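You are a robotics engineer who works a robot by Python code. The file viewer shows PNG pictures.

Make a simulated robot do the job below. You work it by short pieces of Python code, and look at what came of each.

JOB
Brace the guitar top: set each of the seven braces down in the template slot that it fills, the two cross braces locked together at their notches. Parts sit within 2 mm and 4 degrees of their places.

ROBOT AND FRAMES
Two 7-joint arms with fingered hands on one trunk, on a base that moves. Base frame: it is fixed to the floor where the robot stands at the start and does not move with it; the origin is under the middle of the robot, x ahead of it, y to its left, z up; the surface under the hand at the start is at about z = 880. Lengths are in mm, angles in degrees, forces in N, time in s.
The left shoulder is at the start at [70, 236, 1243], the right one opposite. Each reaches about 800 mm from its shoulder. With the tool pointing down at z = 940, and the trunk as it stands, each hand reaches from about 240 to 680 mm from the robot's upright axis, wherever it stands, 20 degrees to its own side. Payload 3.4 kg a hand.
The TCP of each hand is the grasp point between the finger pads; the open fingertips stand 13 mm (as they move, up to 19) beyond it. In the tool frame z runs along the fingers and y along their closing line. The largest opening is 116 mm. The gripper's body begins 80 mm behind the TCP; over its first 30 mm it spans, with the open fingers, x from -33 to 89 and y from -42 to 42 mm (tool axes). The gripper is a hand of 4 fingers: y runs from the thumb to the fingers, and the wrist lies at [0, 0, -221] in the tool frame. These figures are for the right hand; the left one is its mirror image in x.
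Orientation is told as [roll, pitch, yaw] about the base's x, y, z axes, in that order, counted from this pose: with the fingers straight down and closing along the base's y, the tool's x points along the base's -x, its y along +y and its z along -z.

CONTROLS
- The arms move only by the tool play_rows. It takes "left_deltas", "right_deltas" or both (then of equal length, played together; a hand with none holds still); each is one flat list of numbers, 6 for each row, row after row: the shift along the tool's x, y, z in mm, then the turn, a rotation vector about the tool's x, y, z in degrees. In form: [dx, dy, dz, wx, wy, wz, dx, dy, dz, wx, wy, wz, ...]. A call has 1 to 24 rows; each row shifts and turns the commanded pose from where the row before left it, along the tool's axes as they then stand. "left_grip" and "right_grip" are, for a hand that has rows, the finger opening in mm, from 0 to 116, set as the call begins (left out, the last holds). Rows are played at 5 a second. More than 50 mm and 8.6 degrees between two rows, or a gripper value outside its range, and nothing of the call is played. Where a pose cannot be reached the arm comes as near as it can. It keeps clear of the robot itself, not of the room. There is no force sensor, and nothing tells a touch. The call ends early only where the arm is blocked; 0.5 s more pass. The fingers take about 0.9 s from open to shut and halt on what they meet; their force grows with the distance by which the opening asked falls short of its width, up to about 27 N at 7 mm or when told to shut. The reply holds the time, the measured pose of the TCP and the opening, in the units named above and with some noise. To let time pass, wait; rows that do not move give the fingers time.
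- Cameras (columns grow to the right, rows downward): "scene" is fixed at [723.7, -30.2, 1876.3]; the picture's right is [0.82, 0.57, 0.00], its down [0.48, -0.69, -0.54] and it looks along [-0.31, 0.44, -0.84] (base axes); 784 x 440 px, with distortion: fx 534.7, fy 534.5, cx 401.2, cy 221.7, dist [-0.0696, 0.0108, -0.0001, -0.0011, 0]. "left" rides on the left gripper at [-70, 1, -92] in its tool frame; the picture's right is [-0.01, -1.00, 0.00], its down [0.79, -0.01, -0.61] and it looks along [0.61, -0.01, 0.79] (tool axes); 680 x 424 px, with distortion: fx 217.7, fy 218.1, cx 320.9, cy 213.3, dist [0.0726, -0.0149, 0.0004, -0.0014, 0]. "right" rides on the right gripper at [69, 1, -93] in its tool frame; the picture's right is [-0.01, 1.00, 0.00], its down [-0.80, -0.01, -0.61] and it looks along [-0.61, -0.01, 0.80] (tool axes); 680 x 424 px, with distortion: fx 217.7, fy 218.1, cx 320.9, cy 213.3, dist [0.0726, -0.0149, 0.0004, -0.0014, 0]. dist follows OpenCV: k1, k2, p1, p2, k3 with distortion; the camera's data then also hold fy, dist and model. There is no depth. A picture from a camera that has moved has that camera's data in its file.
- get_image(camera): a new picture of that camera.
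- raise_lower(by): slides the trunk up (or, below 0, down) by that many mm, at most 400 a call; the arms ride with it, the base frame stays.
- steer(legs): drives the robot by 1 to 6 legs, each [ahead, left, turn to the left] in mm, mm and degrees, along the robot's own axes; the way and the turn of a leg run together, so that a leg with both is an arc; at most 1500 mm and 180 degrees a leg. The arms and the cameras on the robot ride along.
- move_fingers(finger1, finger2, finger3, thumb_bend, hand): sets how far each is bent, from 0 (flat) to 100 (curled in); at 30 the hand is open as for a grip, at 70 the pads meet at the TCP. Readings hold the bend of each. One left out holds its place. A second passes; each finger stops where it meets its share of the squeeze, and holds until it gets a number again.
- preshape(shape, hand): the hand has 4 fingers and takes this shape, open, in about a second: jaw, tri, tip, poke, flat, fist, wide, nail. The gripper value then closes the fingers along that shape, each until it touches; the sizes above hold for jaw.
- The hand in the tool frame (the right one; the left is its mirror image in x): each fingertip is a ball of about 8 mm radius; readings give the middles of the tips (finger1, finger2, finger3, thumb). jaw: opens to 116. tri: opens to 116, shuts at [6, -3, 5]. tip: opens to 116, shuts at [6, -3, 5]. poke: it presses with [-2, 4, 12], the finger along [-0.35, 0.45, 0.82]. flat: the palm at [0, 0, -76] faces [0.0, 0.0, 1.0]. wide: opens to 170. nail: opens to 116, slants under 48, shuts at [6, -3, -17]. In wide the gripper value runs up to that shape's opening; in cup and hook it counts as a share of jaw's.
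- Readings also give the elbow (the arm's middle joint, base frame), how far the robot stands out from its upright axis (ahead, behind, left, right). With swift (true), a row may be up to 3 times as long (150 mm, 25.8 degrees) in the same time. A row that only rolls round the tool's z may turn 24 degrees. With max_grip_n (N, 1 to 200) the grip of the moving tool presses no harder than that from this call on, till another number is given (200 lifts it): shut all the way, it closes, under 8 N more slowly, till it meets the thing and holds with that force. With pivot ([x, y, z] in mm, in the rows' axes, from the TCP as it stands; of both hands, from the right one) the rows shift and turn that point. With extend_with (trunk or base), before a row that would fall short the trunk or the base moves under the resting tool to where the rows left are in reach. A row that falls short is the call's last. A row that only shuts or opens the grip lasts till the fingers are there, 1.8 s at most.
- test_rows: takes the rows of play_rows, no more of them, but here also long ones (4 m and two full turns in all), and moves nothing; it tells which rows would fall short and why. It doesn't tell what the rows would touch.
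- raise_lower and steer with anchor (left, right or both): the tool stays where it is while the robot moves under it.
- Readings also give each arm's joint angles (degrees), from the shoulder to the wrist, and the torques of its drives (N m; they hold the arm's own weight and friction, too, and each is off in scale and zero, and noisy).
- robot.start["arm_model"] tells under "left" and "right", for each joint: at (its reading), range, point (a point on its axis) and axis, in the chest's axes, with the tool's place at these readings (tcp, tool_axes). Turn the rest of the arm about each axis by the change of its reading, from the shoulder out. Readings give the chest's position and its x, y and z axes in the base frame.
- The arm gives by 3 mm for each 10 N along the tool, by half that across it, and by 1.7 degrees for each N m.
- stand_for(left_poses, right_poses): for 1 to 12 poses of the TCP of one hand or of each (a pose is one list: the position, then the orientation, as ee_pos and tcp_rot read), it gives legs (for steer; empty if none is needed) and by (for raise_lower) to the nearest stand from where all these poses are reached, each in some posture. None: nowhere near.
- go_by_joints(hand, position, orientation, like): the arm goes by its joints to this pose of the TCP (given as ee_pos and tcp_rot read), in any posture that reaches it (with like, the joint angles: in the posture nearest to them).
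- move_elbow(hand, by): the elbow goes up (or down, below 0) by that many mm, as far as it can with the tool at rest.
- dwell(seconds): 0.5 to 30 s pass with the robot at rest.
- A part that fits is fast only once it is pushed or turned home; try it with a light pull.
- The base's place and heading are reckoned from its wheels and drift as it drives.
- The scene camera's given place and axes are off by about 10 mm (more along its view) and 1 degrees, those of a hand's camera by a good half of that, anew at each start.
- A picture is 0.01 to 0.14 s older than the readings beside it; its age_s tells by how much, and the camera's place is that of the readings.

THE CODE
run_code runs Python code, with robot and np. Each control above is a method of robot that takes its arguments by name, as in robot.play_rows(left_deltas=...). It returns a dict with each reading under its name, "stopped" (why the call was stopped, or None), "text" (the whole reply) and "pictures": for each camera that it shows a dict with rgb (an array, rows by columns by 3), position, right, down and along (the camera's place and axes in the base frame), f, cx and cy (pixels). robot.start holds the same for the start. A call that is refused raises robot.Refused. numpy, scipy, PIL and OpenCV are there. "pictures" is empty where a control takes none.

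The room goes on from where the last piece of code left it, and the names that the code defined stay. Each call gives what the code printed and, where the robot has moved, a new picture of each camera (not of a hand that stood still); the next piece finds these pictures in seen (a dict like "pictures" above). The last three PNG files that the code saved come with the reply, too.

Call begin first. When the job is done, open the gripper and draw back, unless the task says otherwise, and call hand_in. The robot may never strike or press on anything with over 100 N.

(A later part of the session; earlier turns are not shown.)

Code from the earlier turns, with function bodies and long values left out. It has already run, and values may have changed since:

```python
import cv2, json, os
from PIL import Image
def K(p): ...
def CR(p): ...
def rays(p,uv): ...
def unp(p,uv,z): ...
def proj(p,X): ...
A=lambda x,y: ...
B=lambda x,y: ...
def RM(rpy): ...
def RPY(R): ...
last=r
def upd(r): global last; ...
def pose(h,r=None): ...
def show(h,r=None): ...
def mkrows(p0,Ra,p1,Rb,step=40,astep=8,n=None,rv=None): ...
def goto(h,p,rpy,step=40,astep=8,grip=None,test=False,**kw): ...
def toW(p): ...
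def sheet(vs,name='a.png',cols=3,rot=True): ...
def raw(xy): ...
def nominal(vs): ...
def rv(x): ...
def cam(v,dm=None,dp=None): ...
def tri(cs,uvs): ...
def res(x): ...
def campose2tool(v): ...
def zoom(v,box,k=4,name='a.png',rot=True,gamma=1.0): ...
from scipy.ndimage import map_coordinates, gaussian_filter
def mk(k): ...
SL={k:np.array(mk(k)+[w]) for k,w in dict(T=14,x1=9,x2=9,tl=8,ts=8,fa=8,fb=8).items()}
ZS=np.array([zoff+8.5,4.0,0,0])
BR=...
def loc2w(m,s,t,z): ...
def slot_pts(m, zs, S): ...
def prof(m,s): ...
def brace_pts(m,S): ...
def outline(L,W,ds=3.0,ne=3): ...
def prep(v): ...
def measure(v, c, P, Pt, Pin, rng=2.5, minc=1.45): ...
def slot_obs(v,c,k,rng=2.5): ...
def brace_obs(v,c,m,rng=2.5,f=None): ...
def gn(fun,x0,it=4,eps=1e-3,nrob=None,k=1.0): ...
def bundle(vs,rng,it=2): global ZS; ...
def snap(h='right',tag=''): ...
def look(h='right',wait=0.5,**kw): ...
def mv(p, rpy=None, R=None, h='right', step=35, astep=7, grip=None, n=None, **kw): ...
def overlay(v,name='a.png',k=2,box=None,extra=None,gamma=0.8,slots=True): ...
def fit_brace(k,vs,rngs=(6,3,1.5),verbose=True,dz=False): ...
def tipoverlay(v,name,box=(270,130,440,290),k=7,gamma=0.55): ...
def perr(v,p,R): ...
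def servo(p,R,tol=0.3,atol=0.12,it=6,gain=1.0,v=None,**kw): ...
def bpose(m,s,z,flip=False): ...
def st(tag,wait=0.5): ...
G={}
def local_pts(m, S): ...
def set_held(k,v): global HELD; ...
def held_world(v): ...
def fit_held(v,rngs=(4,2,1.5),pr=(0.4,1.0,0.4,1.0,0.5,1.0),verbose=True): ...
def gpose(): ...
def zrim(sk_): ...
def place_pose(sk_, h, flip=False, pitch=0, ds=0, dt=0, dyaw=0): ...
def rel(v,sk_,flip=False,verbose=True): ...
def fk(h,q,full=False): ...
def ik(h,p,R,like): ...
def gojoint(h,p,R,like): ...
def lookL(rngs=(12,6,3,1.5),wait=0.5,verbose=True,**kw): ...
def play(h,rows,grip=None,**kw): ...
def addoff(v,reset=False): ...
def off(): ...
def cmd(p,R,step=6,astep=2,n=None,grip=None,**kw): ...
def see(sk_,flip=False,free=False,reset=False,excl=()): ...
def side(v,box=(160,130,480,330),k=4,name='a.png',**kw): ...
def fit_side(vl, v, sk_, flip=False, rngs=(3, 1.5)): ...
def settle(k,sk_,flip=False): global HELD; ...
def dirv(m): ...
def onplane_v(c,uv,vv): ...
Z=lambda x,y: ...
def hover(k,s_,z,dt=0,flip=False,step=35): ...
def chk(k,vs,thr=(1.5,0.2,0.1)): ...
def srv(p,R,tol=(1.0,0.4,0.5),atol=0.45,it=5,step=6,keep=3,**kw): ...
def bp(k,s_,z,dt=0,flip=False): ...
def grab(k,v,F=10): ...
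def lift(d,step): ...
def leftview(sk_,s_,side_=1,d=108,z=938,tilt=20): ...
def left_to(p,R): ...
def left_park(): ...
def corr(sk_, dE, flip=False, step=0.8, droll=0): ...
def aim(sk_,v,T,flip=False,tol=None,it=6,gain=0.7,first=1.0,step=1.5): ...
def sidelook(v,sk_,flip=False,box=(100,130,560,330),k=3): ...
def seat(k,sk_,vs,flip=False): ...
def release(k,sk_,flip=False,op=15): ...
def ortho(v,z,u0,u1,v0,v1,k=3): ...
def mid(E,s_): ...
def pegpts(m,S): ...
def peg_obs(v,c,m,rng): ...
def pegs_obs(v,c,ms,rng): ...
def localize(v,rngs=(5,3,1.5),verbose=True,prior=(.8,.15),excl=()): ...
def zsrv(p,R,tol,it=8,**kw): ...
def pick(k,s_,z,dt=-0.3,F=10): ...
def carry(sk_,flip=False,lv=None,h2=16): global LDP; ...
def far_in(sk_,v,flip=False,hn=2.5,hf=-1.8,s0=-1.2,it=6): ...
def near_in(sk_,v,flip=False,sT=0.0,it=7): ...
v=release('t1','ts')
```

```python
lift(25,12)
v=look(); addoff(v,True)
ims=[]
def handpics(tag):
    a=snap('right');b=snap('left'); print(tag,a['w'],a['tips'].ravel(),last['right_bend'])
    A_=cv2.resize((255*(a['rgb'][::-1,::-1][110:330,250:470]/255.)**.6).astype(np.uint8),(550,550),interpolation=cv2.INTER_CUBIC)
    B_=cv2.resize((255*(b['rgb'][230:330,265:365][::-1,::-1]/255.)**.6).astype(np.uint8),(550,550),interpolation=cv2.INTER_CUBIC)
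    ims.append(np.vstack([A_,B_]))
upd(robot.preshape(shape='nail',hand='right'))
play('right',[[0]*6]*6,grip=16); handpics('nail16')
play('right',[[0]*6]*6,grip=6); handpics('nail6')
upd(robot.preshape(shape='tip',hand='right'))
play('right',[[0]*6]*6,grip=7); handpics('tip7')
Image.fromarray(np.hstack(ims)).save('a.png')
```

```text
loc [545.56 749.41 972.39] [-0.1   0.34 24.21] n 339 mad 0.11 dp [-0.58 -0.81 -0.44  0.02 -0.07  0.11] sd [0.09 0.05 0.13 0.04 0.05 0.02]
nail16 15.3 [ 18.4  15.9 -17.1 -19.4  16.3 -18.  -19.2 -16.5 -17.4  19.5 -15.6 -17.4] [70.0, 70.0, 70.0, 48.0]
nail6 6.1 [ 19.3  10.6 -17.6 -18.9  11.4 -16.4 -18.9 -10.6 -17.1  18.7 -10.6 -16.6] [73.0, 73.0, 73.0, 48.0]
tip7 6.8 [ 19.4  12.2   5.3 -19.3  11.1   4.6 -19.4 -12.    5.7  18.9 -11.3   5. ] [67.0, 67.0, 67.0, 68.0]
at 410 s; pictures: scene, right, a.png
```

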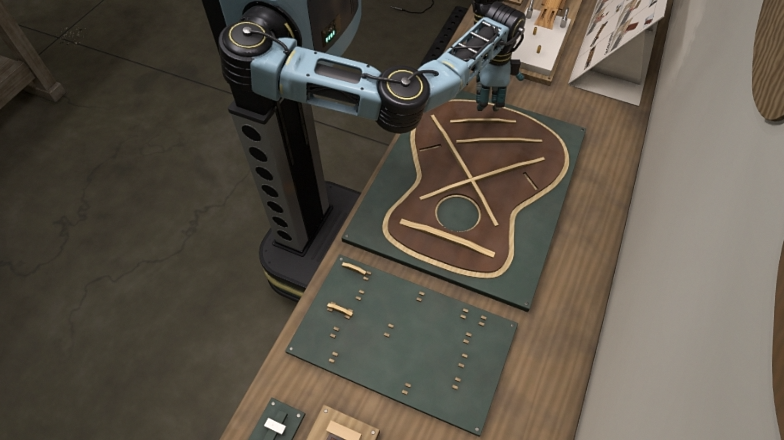

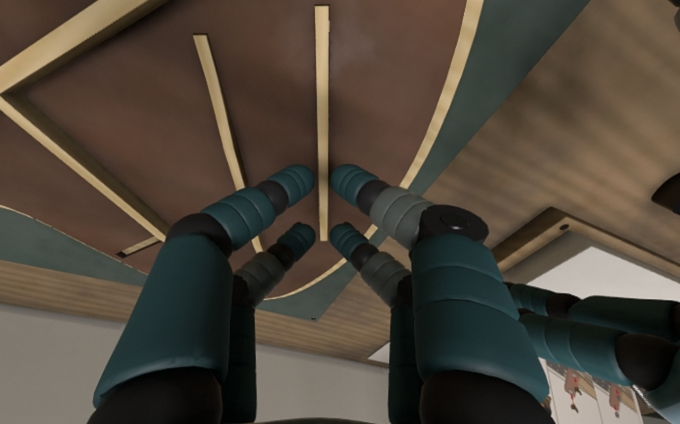

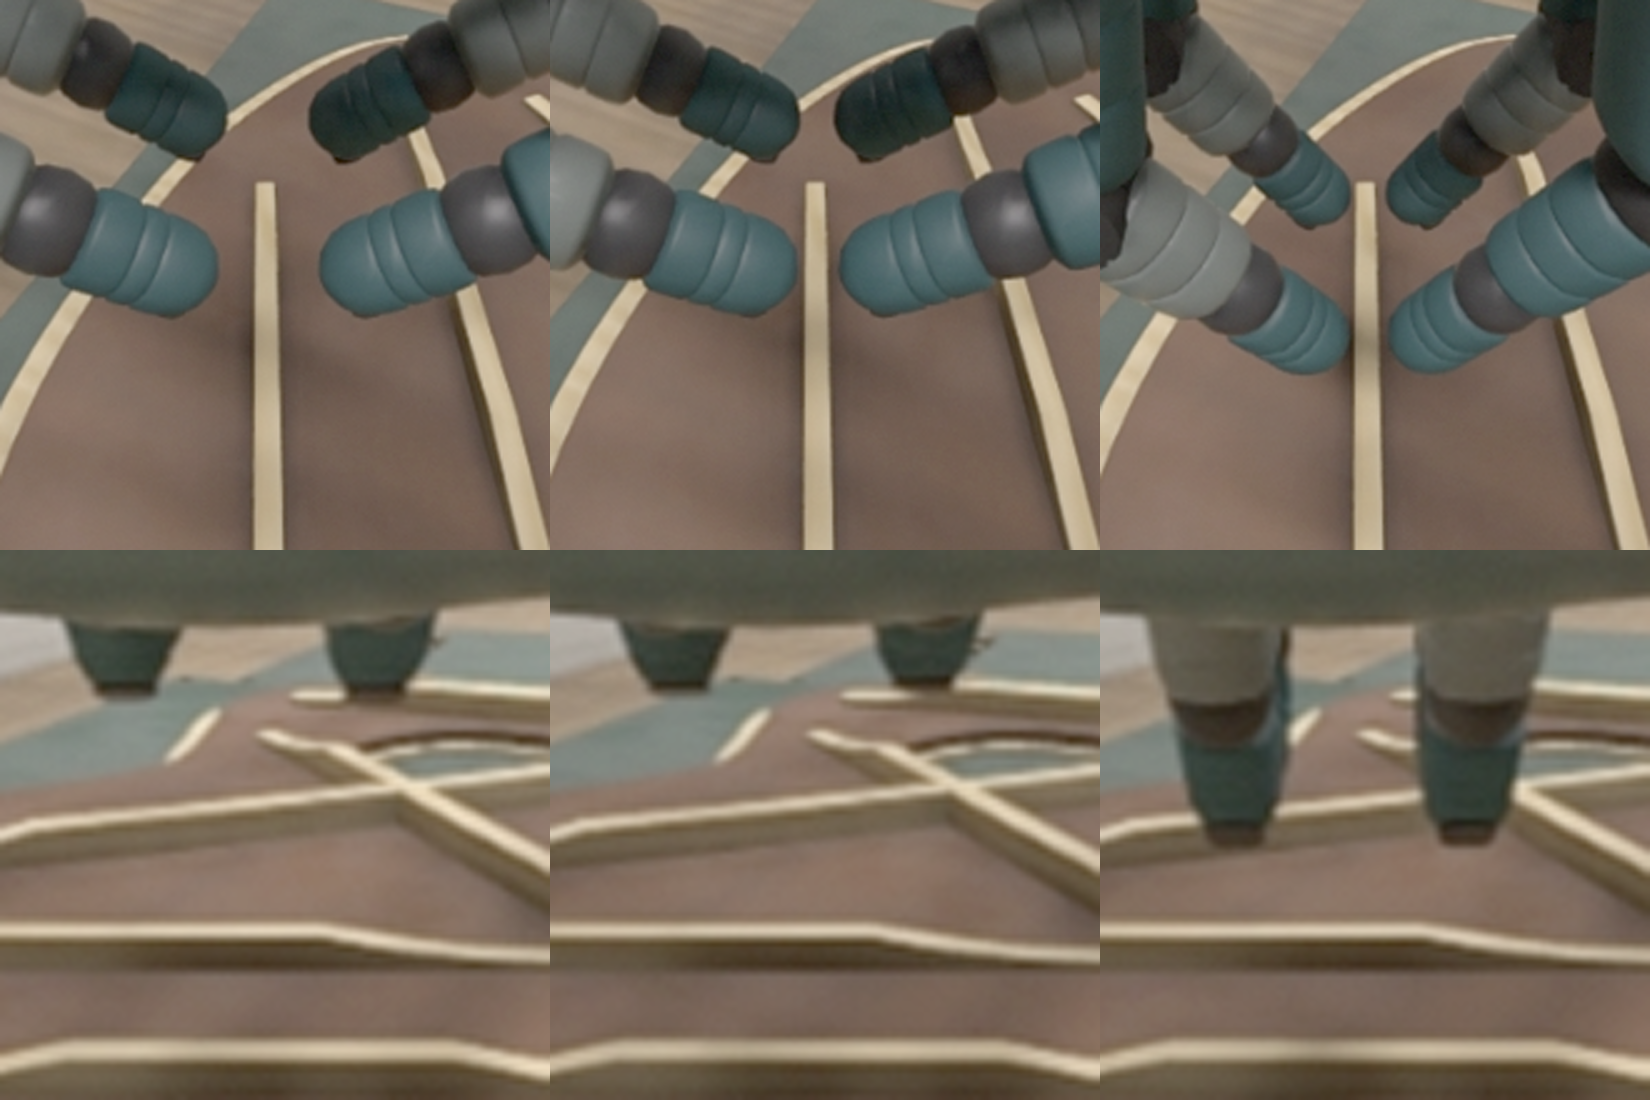

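```python
left_park()
upd(robot.preshape(shape='wide',hand='right'))
def fit_slot(k,vs):
    m0=SL[k].copy();x=np.zeros(5)
    for rng in (2.5,1.5):
        SL[k]=m0+x
        ob=[(cam(v),)+slot_obs(v,cam(v),k,rng) for v in vs];n=sum(len(o[1]) for o in ob)
        ne=[sum((o[1][:,0]==e).sum() for o in ob) for e in(-1,1)]
        x,r_,C=gn(lambda x:np.concatenate([((proj(c,slot_pts(m0+x,ZS,S))-M)*N).sum(1)/.4 for c,S,M,N in ob]+[x/3]),x,3,nrob=n)
    SL[k]=m0+x;print(k,SL[k],'d',x,'n',n,ne,'mad %.2f'%(np.median(np.abs(r_[:n]))*.4),'sd',np.sqrt(np.diag(C)))
vb_=[];va_=[]
for p_,y_ in (([690,630,965],-40),([685,600,965],20),([690,610,975],50)):
    try: cmd(p_,RM([0,0,y_]),step=30,astep=7)
    except RuntimeError as e: print(str(e)[:200]); continue
    v=look(excl=('fb',)); addoff(v,True); vb_.append(v)
for p_,y_ in (([490,645,970],41),([480,600,970],-50),([440,605,965],-139)):
    try: cmd(p_,RM([0,0,y_]),step=30,astep=7)
    except RuntimeError as e: print(str(e)[:200]); continue
    v=look(excl=('fa',)); addoff(v,True); va_.append(v)
show('right')
fit_slot('fb',vb_);fit_slot('fa',va_)
sheet(vb_+va_,'a.png')
```

```text
loc [691.72 632.   966.69] [ -0.14   0.53 -39.95] n 285 mad 0.12 dp [ 0.87  0.45  0.08  0.12  0.21 -0.03] sd [0.11 0.06 0.07 0.02 0.06 0.02]
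loc [684.38 599.47 963.27] [-0.29  0.08 19.84] n 261 mad 0.12 dp [ 0.45 -0.54 -0.14 -0.11  0.07  0.01] sd [0.06 0.07 0.12 0.05 0.05 0.03]
loc [689.18 607.53 975.69] [-0.37 -0.04 50.14] n 293 mad 0.08 dp [ 0.75 -1.3   0.81 -0.19 -0.    0.1 ] sd [0.2  0.26 0.29 0.06 0.05 0.04]
loc [490.12 642.83 971.41] [ 0.04 -0.23 40.89] n 641 mad 0.07 dp [ 0.78  0.67 -0.43 -0.03 -0.01  0.08] sd [0.07 0.08 0.05 0.04 0.03 0.02]
loc [479.24 602.96 968.97] [ -0.2   -0.08 -49.72] n 670 mad 0.12 dp [ 0.32  0.24 -0.48  0.02  0.04  0.11] sd [0.04 0.04 0.06 0.01 0.03 0.01]
loc [439.86 606.77 964.39] [   0.01    0.05 -139.24] n 257 mad 0.11 dp [ 0.23  0.49 -0.06  0.01 -0.08  0.11] sd [0.09 0.05 0.12 0.03 0.06 0.01]
right [438.66 606.75 964.3 ] [  -0.    -0.1 -139.3] w 167.3 q [65.0, 27.3, -79.0, 121.6, 70.3, -100.5, 139.9]
fb [699.56 623.36 -40.13  52.64   7.62] d [ 0.2   0.22 -0.07  0.    0.12] n 83 [np.int64(0), np.int64(0)] mad 0.13 sd [2.29 1.93 0.17 3.   0.08]
fa [456.9  620.16  40.79  53.17   7.65] d [ 0.17  0.01 -0.04  0.07  0.02] n 105 [np.int64(0), np.int64(9)] mad 0.15 sd [1.02 0.88 0.12 2.68 0.06]
at 432 s; pictures: scene, right, left
```

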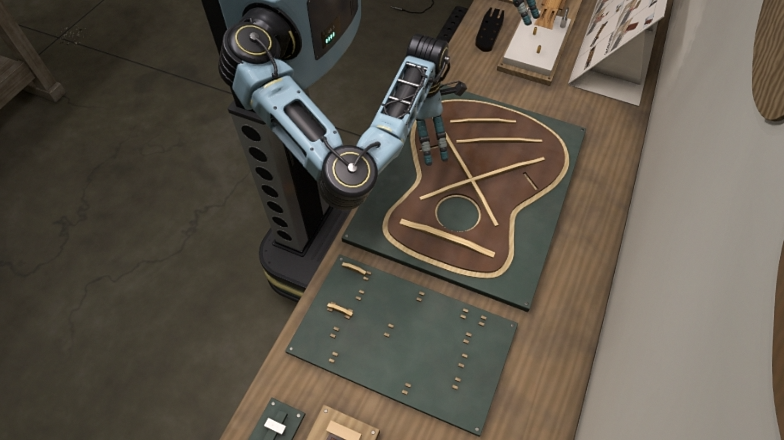

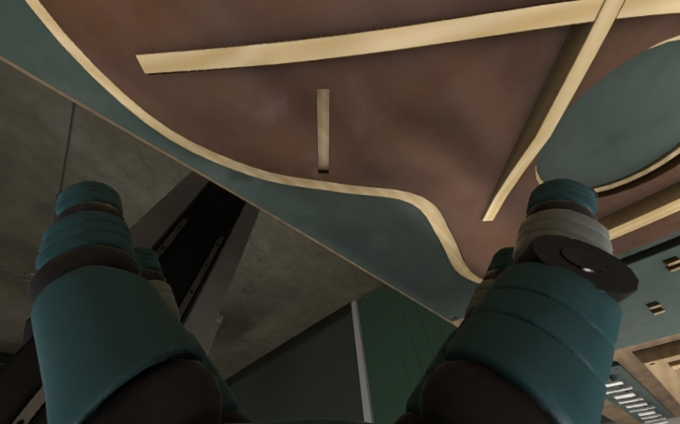

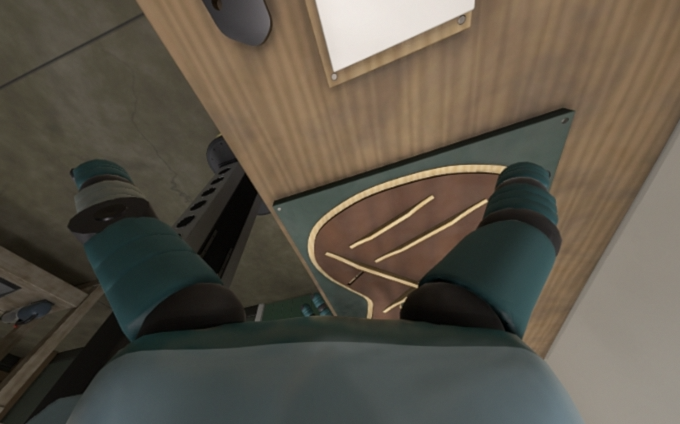

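```python
def rect(v,m,z,S=34,T=9,k=12,g=0.6):
    ss,tt=np.meshgrid(np.arange(-S,S+1e-6,1/k),np.arange(T,-T-1e-6,-1/k))
    q=proj(cam(v),loc2w(m,ss.ravel(),tt.ravel(),z)).astype(np.float32)
    im=cv2.remap(v['rgb'],q[:,0].reshape(ss.shape),q[:,1].reshape(ss.shape),cv2.INTER_CUBIC)
    raw_=im.copy(); im=(255*(im/255.)**g).astype(np.uint8)
    for a in(-1,1):
        x=int(round((S+a*m[3]/2)*k));cv2.line(im,(x,0),(x,40),(0,255,255));cv2.line(im,(x,im.shape[0]-40),(x,im.shape[0]),(0,255,255))
        y=int(round((T+a*m[4]/2)*k));cv2.line(im,(0,y),(60,y),(0,255,255));cv2.line(im,(im.shape[1]-60,y),(im.shape[1],y),(0,255,255))
    return im,raw_
cols=[]
for k_,vs in (('fb',vb_),('fa',va_)):
    out=[]
    for q in vs:
        im,rw=rect(q,SL[k_],zrim(k_)); out.append(im)
        pr_=((rw[rw.shape[0]//2-18:rw.shape[0]//2+19,:,1]/255.)**2.2).mean(0); ss=np.arange(len(pr_))/12-34
        gr=np.gradient(gaussian_filter(pr_,2))
        res_=[]
        for a in(-1,1):
            w=np.abs(ss-a*26.5)<1.6; j=np.where(w)[0][np.abs(gr[w]).argmax()]; res_.append(ss[j])
        print(k_,np.array(res_))
    cols.append(np.vstack(out))
Image.fromarray(np.hstack(cols)).save('a.png')
```

```text
fb [-24.92  25.  ]
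fb [-27.33  27.  ]
fb [-24.92  28.08]
fa [-26.83  24.92]
fa [-25.25  25.83]
fa [-27.08  26.5 ]
at 432 s; pictures: a.png
```

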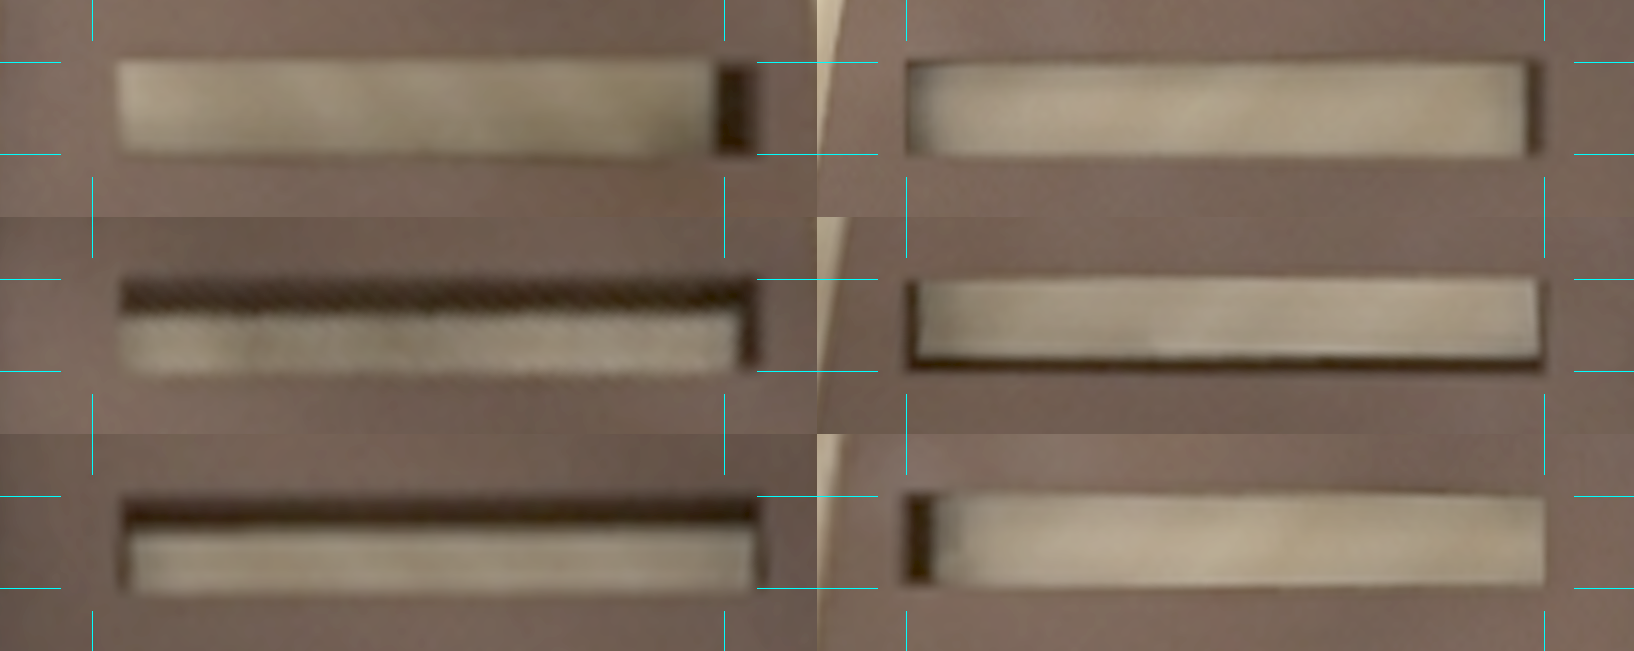

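```python
SL['fb'][:2]+=2.53*dirv(SL['fb']); SL['fb'][3]=53.15
G['piv']=np.array([0,0,4.5]); G['pr']=(0.4,1.0,0.4,1.0,0.5,1.0)
def gp_(x):
    dR=rv(x[3:]);piv=G['piv']
    return piv+dR@(G['t0']-piv)+x[:3],dR@G['R0']
def gpose(): return gp_(G['x']-G['xb'])
def fit_held(v,rngs=(4,2,1.5),verbose=True):
    m=BR[G['k']];c=cam(v);pr=np.array(G['pr'])
    def f(x,S):
        t,R=gp_(x);return (local_pts(m,S)@R.T+t)@v['R'].T+v['p']
    x=G.get('x',np.zeros(6)) if G.get('xk')==G['k'] else np.zeros(6)
    for rng in rngs:
        S,M,N=brace_obs(v,c,m,rng,lambda S:f(x,S))
        fun=lambda x:np.r_[((proj(c,f(x,S))-M)*N).sum(1)/.4,x/pr]
        x,r_,C=gn(fun,x,3,nrob=len(S),k=1 if rng<2 else 2)
    G['t'],G['R']=gp_(x);G['x']=x;G['xk']=G['k']
    v['held']=f(x,outline(m[3],m[4],ds=3)[0])
    if verbose: print('held x',x,'n',len(S),'ends',[(S[:,0]==e).sum().item() for e in(-1,1)],'mad %.2f'%(np.median(np.abs(r_[:len(S)]))*.4),'sd',np.sqrt(np.diag(C)))
    return x
lift(25,12)
cmd([470,400,990],RM([0,0,-30]),step=25,astep=8)
cmd(*bp('f1',-19,965,-0.3),step=30,astep=7); v=look(); addoff(v,True); chk('f1',[v],(0.5,.2,.4)); chk('f2',[v],(0.5,.2,.4))
upd(robot.preshape(shape='jaw',hand='right'))
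play('right',[[0]*6]*6,grip=13)
cmd(*bp('f1',-19,926,-0.3),step=15); v=look(); addoff(v,True); x=chk('f1',[v],(0.5,.2,.4)); print(v['w'],v['tips'].ravel()); show('right')
overlay(v,'a.png',2)
```

```text
loc [414.61 258.55 964.85] [ 0.17  0.2  -0.35] n 670 mad 0.10 dp [-0.02 -0.07  0.51 -0.07  0.17 -0.06] sd [0.06 0.03 0.06 0.01 0.02 0.01]
    f1 unmoved [-0.12  0.05 -0.07]
    f2 unmoved [-0.14  0.04 -0.32]
loc [412.36 266.2  925.54] [-0.04 -0.22 -0.35] n 508 mad 0.09 dp [ 0.38  0.17  0.75 -0.04  0.06 -0.  ] sd [0.05 0.03 0.05 0.01 0.02 0.01]
    f1 unmoved [-0.02  0.01 -0.06]
13.3 [ 20.1  14.9   4.7 -19.4  15.    4.6 -19.5 -14.7   4.7  18.4 -15.1   4.7]
right [411.51 266.08 924.7 ] [ 0.  -0.3 -0.4] w 13.3 q [57.1, 101.3, -79.9, 132.9, 78.8, -69.3, -55.2]
at 445 s; pictures: scene, right, a.png
```

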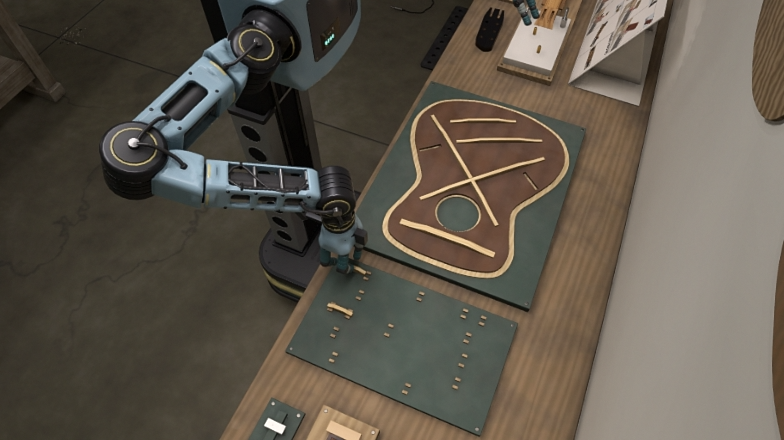

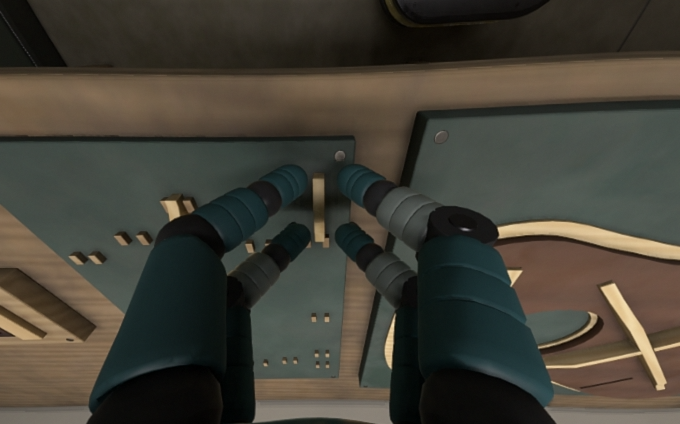

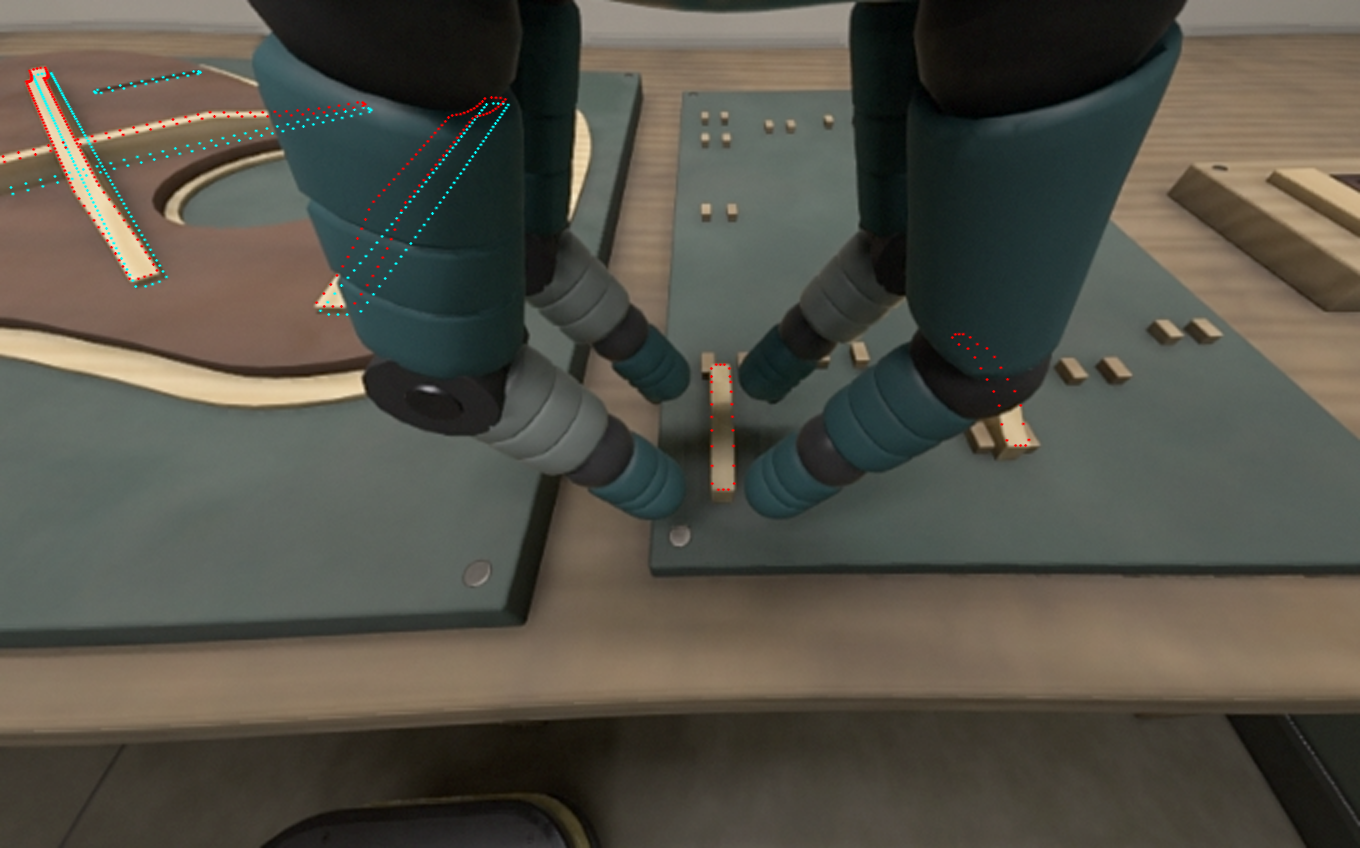

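```python
G['piv']=np.array([-19,0,4.4]); G['pr']=(0.3,1.0,0.4,1.5,3.0,3.0)
v=srv(*bp('f1',-19,913,-0.2),tol=(1.0,0.8,1.2)); chk('f1',[v],(0.5,.2,.4))
v=zsrv(*bp('f1',-19,906.45,-0.2),tol=(0.45,0.6,0.3),it=12); x=chk('f1',[v],(0.5,.2,.4))
v=grab('f1',v,8)
overlay(v,'a.png',5,(290,140,430,280),extra=v['held'])
```

```text
tool err [ 1.62  1.34 -0.34] [ 0.04 -0.25  0.08]
   tool err [ 1.18 -0.05  0.09] [-0.23  0.46  0.06]
   tool err [ 0.51 -0.15 -0.05] [ 0.02 -0.14  0.08]
    f1 unmoved [-0.3   0.06 -0.24]
   tool err [ 0.11 -0.13  0.69] [ 0.01 -0.14  0.06]
   tool err [-0.03 -0.67  0.1 ] [ 0.01 -0.16  0.06]
   fine [-0.57  0.16 -0.48]
   fine [-0.15  0.62  0.03]
   fine [-0.28 -0.41  0.02]
    f1 unmoved [-0.08  0.03  0.01]
held x [ 0.07  0.03 -0.   -0.01 -0.34 -0.01] n 43 ends [3, 3] mad 0.05 sd [0.22 0.05 0.27 0.91 0.37 0.14]
t0 [-18.68   0.63  16.26]
loc [412.71 263.3  906.55] [-0.02 -0.13 -0.34] n 364 mad 0.13 dp [ 0.49 -0.39 -0.79 -0.07  0.07 -0.01] sd [0.05 0.05 0.04 0.01 0.02 0.01]
held x [-0.03 -0.59 -0.13  0.17 -0.19  0.18] n 27 ends [0, 3] mad 0.10 sd [0.29 0.09 0.37 1.1  0.94 0.31]
0.0 [ 19.7   6.5   3.6 -18.6   9.6   4.6 -18.9  -9.1   5.2  19.5  -6.7   4. ]
at 457 s; pictures: scene, right, a.png
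```

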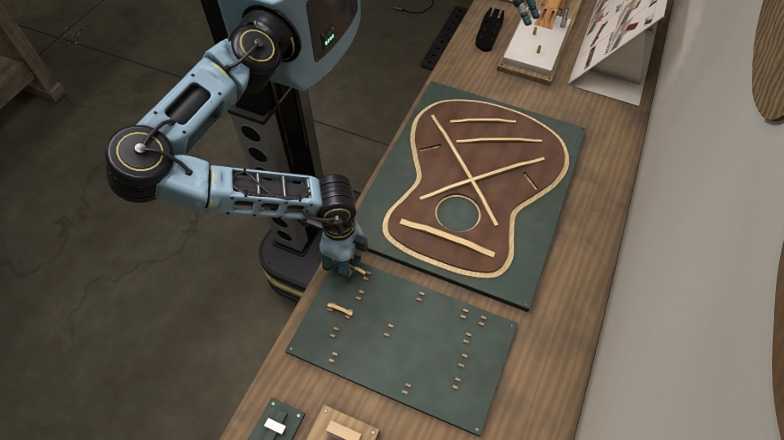

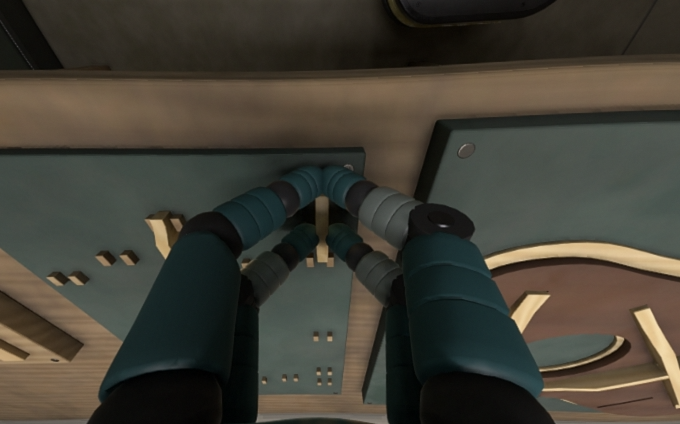

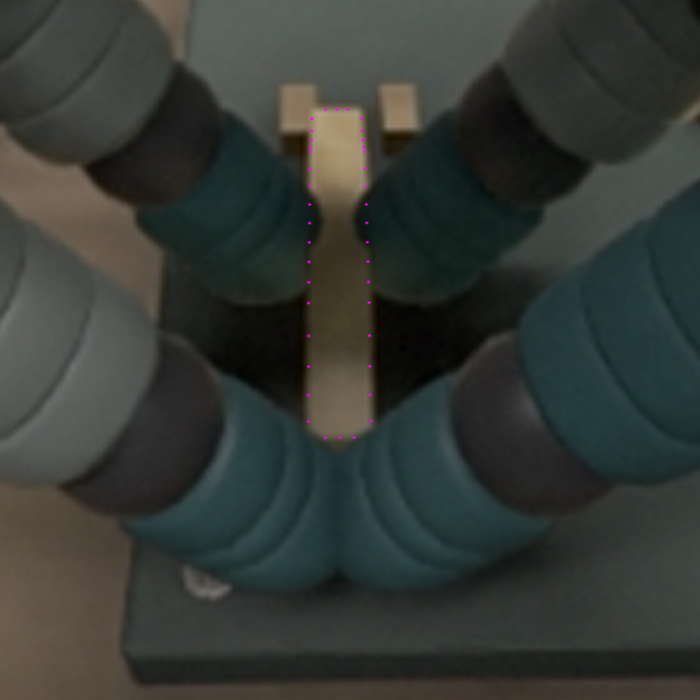

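```python
import inspect
LOOSE=False
def measure(v,c,P,Pt,Pin,rng=2.5,minc=1.45):
    prep(v)
    front=((P-c['position'])@c['along'])>20
    cc=(P-c['position'])@CR(c); front&=(np.hypot(cc[:,0],cc[:,1])<1.9*cc[:,2])
    u=proj(c,P);t=proj(c,Pt)-u;t/=np.linalg.norm(t,axis=1)[:,None]+1e-9
    n=np.c_[-t[:,1],t[:,0]]; n*=np.sign(((proj(c,Pin)-u)*n).sum(1))[:,None]
    H,Wd=v['g'].shape
    ok=front&(u[:,0]>5)&(u[:,0]<Wd-6)&(u[:,1]>5)&(u[:,1]<H-6)
    u=np.where(ok[:,None],u,50); n=np.nan_to_num(n)
    o=np.arange(-rng-1.5,rng+1.51,0.25)
    q=u[:,None]+o[None,:,None]*n[:,None]
    g=map_coordinates(v['g'],[q[...,1],q[...,0]],order=3,mode='nearest')
    gr=(g[:,2:]-g[:,:-2]); oo=o[1:-1]; gs=gr.copy(); gs[:,:5]=-1e9; gs[:,-5:]=-1e9
    j=gs.argmax(1); ii=np.arange(len(u))
    a,b,d=gr[ii,j-1],gr[ii,j],gr[ii,j+1]
    off_=oo[j]+0.25*np.clip(0.5*(a-d)/(a-2*b+d-1e-9),-1,1)
    hi=g[ii,np.clip(j+1+5,0,len(o)-1)];lo=g[ii,np.clip(j+1-5,0,len(o)-1)]
    m=u+off_[:,None]*n; qi=m+1.3*n
    col=np.stack([map_coordinates(v['sm'][...,k],[qi[:,1],qi[:,0]],order=1,mode='nearest') for k in range(3)],1)
    wood=(col[:,0]>col[:,2]*1.2)&(col[:,1]>col[:,0]*.76)&(col[:,0]>col[:,1]*1.03)&(col[:,0]>(42 if LOOSE else 85))
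    ok&=(b>=a)&(b>=d)&(hi>lo*minc+(0.5 if LOOSE else 2))&wood
    if not LOOSE: ok&=~v['bad'][np.clip(m[:,1].astype(int),0,H-1),np.clip(m[:,0].astype(int),0,Wd-1)]
    return ok,m,n
def fit_held(v,rngs=(4,2,1.5),verbose=True):
    global LOOSE
    m=BR[G['k']];c=cam(v);pr=np.array(G['pr'])
    def f(x,S):
        t,R=gp_(x);return (local_pts(m,S)@R.T+t)@v['R'].T+v['p']
    x=G.get('x',np.zeros(6)) if G.get('xk')==G['k'] else np.zeros(6)
    for rng in rngs:
        LOOSE=True; S,M,N=brace_obs(v,c,m,rng,lambda S:f(x,S)); LOOSE=False
        ss=S[:,0]*m[3]/2; k=~((ss>-3.5)&(ss<9)); S,M,N=S[k],M[k],N[k]
        fun=lambda x:np.r_[((proj(c,f(x,S))-M)*N).sum(1)/.4,x/pr]
        x,r_,C=gn(fun,x,3,nrob=len(S),k=1 if rng<2 else 2)
    G['t'],G['R']=gp_(x);G['x']=x;G['xk']=G['k']
    v['held']=f(x,outline(m[3],m[4],ds=3)[0])
    if verbose: print('held x',x,'n',len(S),'ends',[(S[:,0]==e).sum().item() for e in(-1,1)],'mad %.2f'%(np.median(np.abs(r_[:len(S)]))*.4),'sd',np.sqrt(np.diag(C)))
    return x
G['xb']=np.zeros(6); fit_held(v)
lift(3,1); v=look(); fit_held(v)
a_=overlay(v,None,5,(290,140,430,280),extra=v['held'])
upd(robot.dwell(seconds=2)); v=look(); fit_held(v); print(v['tips'].ravel())
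Image.fromarray(np.hstack([a_,overlay(v,None,5,(290,140,430,280),extra=v['held'])])).save('a.png')
```

```text
held x [-0.09 -0.63 -0.19 -0.21  0.05  0.08] n 50 ends [3, 3] mad 0.09 sd [0.22 0.04 0.27 0.89 0.37 0.13]
loc [413.22 263.31 909.43] [-0.02 -0.12 -0.36] n 393 mad 0.13 dp [ 0.56  0.63 -0.05 -0.06  0.11 -0.05] sd [0.05 0.05 0.04 0.01 0.02 0.01]
held x [-0.09 -0.61 -0.17 -0.35  2.19 -0.43] n 52 ends [3, 3] mad 0.05 sd [0.22 0.04 0.27 0.85 0.35 0.12]
loc [413.21 263.36 909.41] [-0.02 -0.11 -0.35] n 397 mad 0.13 dp [ 0.55  0.67 -0.01 -0.06  0.11 -0.05] sd [0.05 0.05 0.04 0.01 0.02 0.01]
held x [-0.09 -0.6  -0.12 -0.39  2.09 -0.39] n 51 ends [3, 3] mad 0.04 sd [0.22 0.04 0.27 0.86 0.35 0.12]
[ 19.7   6.5   3.6 -18.6   9.6   4.6 -18.9  -9.1   5.2  19.5  -6.7   4. ]
at 460 s; pictures: scene, a.png
```

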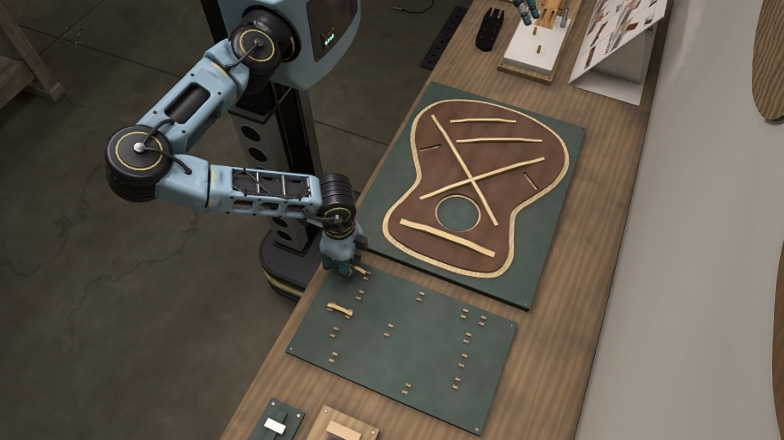

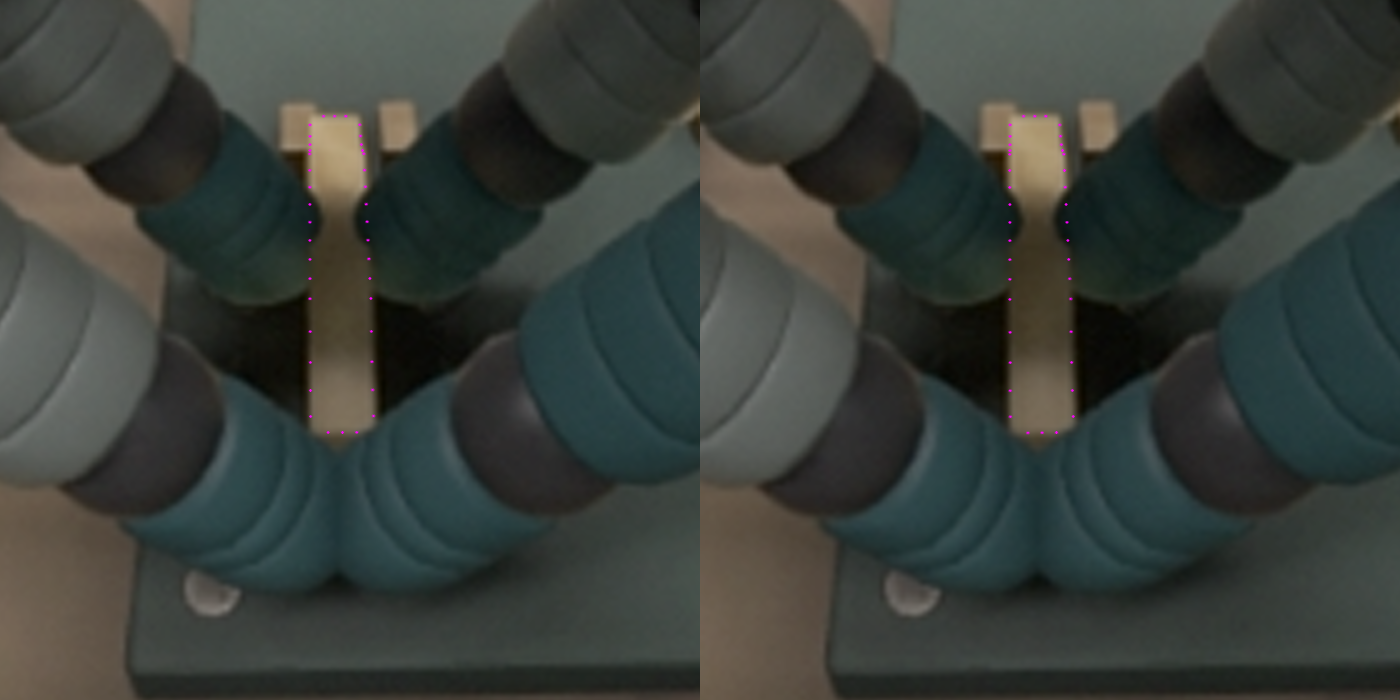

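```python
lift(12,3); v=look(); fit_held(v)
lift(45,8); v=look(); fit_held(v); addoff(v,True)
def hand_level_pose(sk_,h,ds=0):
    # hand kept upright; only yaw and position follow the held brace
    t,R=gpose();m=SL[sk_]
    a=RM([0,0,0])@R[:,0];yaw=m[2]-np.degrees(np.arctan2(a[1],a[0]));Rh=RM([0,0,yaw])
    return np.r_[m[:2]+ds*dirv(m),zrim(sk_)+h]-Rh@t,Rh
cmd(*hand_level_pose('fa',50),step=15,astep=3); v=see('fa',free=True,reset=True); show('right')
cmd(*hand_level_pose('fa',18),step=8); v=see('fa',free=True,reset=True)
left_to(np.array([440,730,940.]),RM([0,20,100]))
v=see('fa',free=True,reset=True)
LDP=np.array([0,0,10.5,0,0,0.5]); vl=lookL(rngs=(8,5,3,1.5),excl=('fa',)+tuple('B'+k for k in BR if BR[k][1]<300)); LDP=vl['dp'].copy()
im=overlay(vl,None,6,(240,190,400,300),extra=v['held']); Image.fromarray(np.ascontiguousarray(im[::-1,::-1])).save('a.png')
fit_side(vl,v,'fa')
overlay(v,'b.png',5,(290,140,430,280),extra=v['held']);
```

```text
loc [412.61 263.61 920.22] [-0.02 -0.12 -0.35] n 472 mad 0.11 dp [ 0.44 -0.24  0.38 -0.08  0.07 -0.06] sd [0.05 0.05 0.04 0.01 0.02 0.01]
held x [-0.12 -0.65 -0.21 -0.32  0.16  0.03] n 49 ends [3, 3] mad 0.11 sd [0.22 0.05 0.27 0.92 0.37 0.13]
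loc [411.37 264.59 966.75] [-0.02 -0.17 -0.35] n 520 mad 0.07 dp [ 0.06 -0.51 -0.36 -0.08  0.04 -0.  ] sd [0.06 0.06 0.07 0.01 0.02 0.01]
held x [-0.13 -0.65 -0.23  0.14  0.22 -0.02] n 36 ends [3, 3] mad 0.12 sd [0.22 0.06 0.28 0.99 0.37 0.16]
   ends(s,t,h) - [ 1.66 -0.7  50.26] + [ 1.65 -0.15 49.66] roll 0.6 x [-0.15 -0.61 -0.11 -0.45  0.13 -0.12]
      hand defl [0. 0. 0. 0. 0. 0.] sd [0.09 0.1  0.09] w 0.0
right [443.37 608.33 972.  ] [ 0.2  0.3 41.2] w 0.0 q [71.7, 27.3, -83.0, 120.4, 75.4, -96.8, -39.6]
   ends(s,t,h) - [-1.42  0.6  17.81] + [-1.42  0.52 17.91] roll -0.0 x [-0.16 -0.66 -0.21  0.07 -0.3   0.08]
      hand defl [0. 0. 0. 0. 0. 0.] sd [0.07 0.07 0.06] w 0.0
left [440.79 729.98 941.  ] [  0.1  20.1 100.1] w 167.1 q [63.1, 57.4, -83.7, 135.0, -110.6, 68.5, 86.6]
   ends(s,t,h) - [-1.64 -0.37 17.39] + [-1.64 -0.42 17.76] roll 0.1 x [-0.18 -0.66 -0.25 -0.04 -0.57  0.05]
      hand defl [0. 0. 0. 0. 0. 0.] sd [0.07 0.07 0.06] w 0.0
loc [441.54 730.57 951.16] [ -0.42  19.85 100.44] n 685 mad 0.10 dp [ 0.08  0.88 10.62  0.24 -0.48  0.52] sd [0.07 0.15 0.13 0.01 0.03 0.03]
   SIDE ends - [-1.3  -0.37 17.79] + [-1.3  -0.42 17.17] dx [ 0.34 -0.1   1.08] sd [0.2  0.1  0.34] n 37 ends 5
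at 477 s; pictures: scene, right, left, a.png, b.png
```

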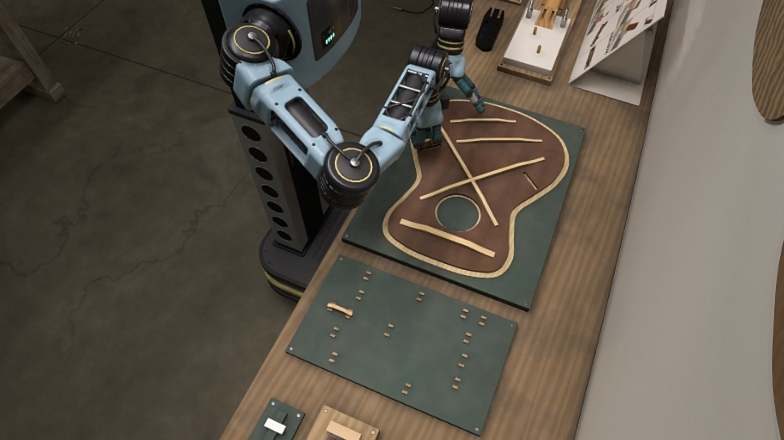

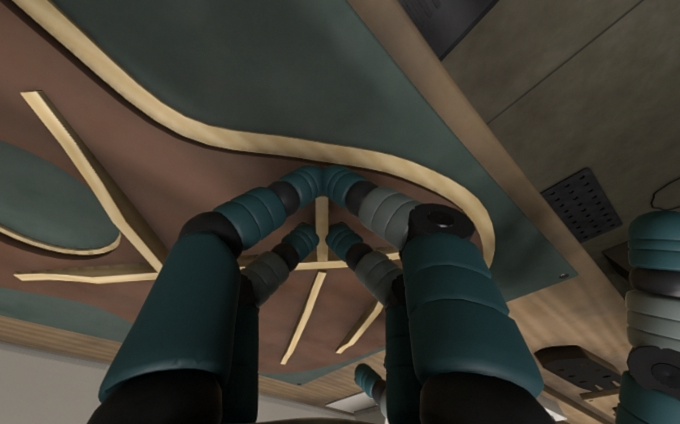

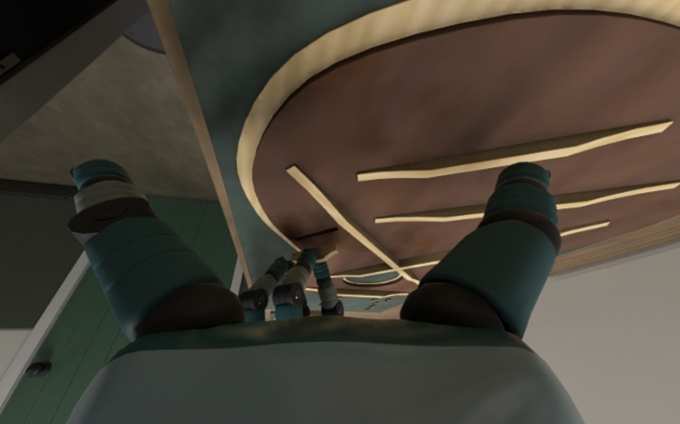

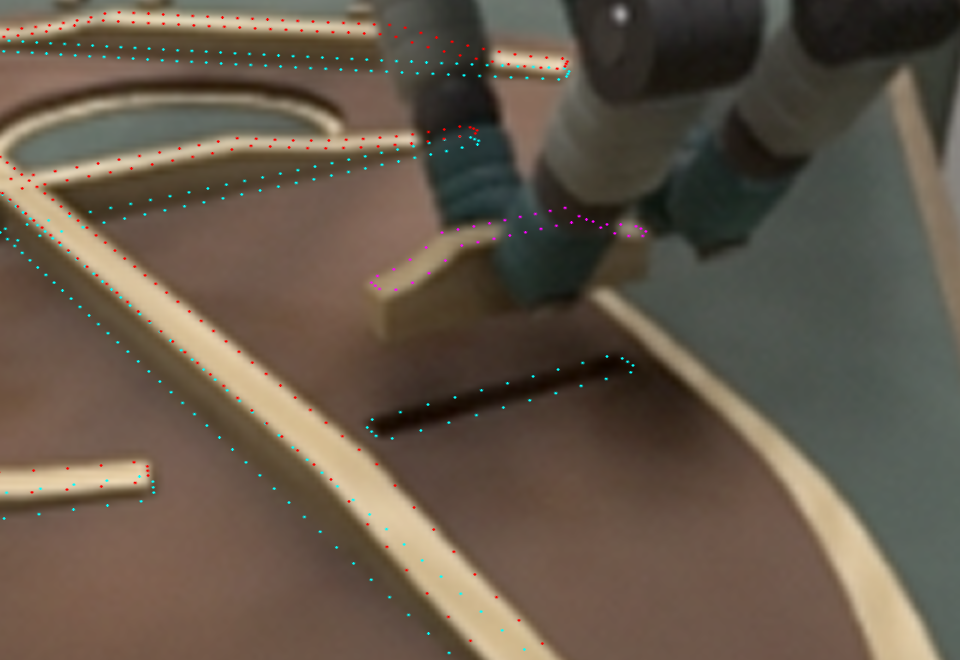

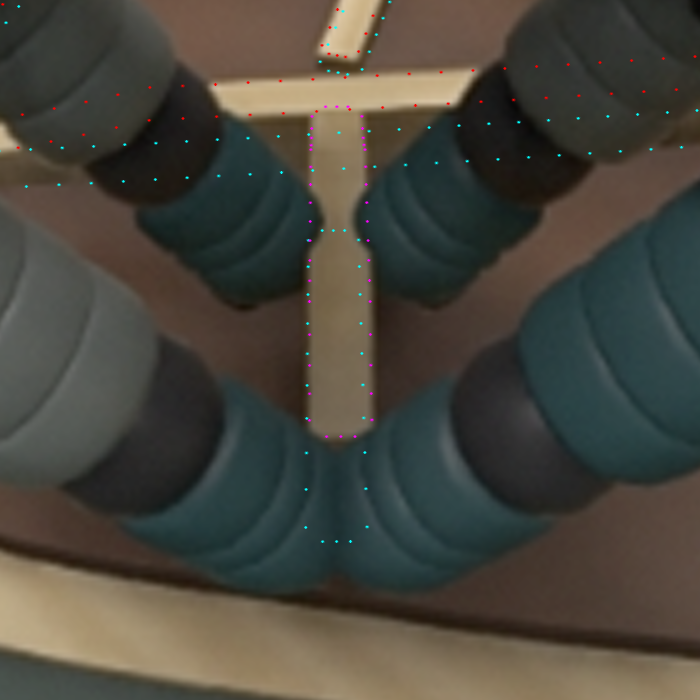

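```python
def shift(sk_,d,step=0.8): corr(sk_,[d,d],step=step)
def aim_t(sk_,v,T,tol,it=8,step=2):
    T=np.array(T,float)
    for i in range(it):
        e=T-v['E'].mean(0)
        if (np.abs(e)<tol).all(): print('   ok');break
        shift(sk_,e*(1 if i==0 else 0.55),step); v=see(sk_,free=True)
    return v
def both(v,sk_,box=(240,190,400,300)):
    vl=lookL(rngs=(4,2,1.5),wait=0,verbose=False,excl=(sk_,)+tuple('B'+k for k in BR if BR[k][1]<300))
    im=overlay(vl,None,6,box,extra=v['held'],slots=False)[::-1,::-1]
    b=overlay(v,None,5,(290,144,430,276),extra=v['held'],slots=False)
    Image.fromarray(np.hstack([im,b])).save('a.png'); return fit_side(vl,v,sk_)
v=aim_t('fa',v,[-0.1,0,2.0],np.array([0.35,0.3,0.8]))
both(v,'fa')
```

```text
ends(s,t,h) - [-0.06 -0.35  2.98] + [-0.06 -0.42  2.74] roll -0.1 x [-0.11 -0.65 -0.16  0.14  0.1   0.09]
      hand defl [-0.13 -0.18 -0.47 -0.01 -0.   -0.01] sd [0.11 0.07 0.05] w 0.0
   ends(s,t,h) - [ 0.1  -0.23  1.54] + [ 0.1  -0.31  1.27] roll -0.0 x [-0.12 -0.65 -0.17  0.13  0.14  0.1 ]
      hand defl [-0.2  -0.18  0.34 -0.   -0.    0.  ] sd [0.11 0.07 0.05] w 0.0
   ok
   SIDE ends - [ 0.32 -0.23  1.73] + [ 0.31 -0.31  1.23] dx [0.21 0.07 0.25] sd [0.27 0.21 0.74] n 33 ends 3
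at 481 s; pictures: scene, right, a.png
```

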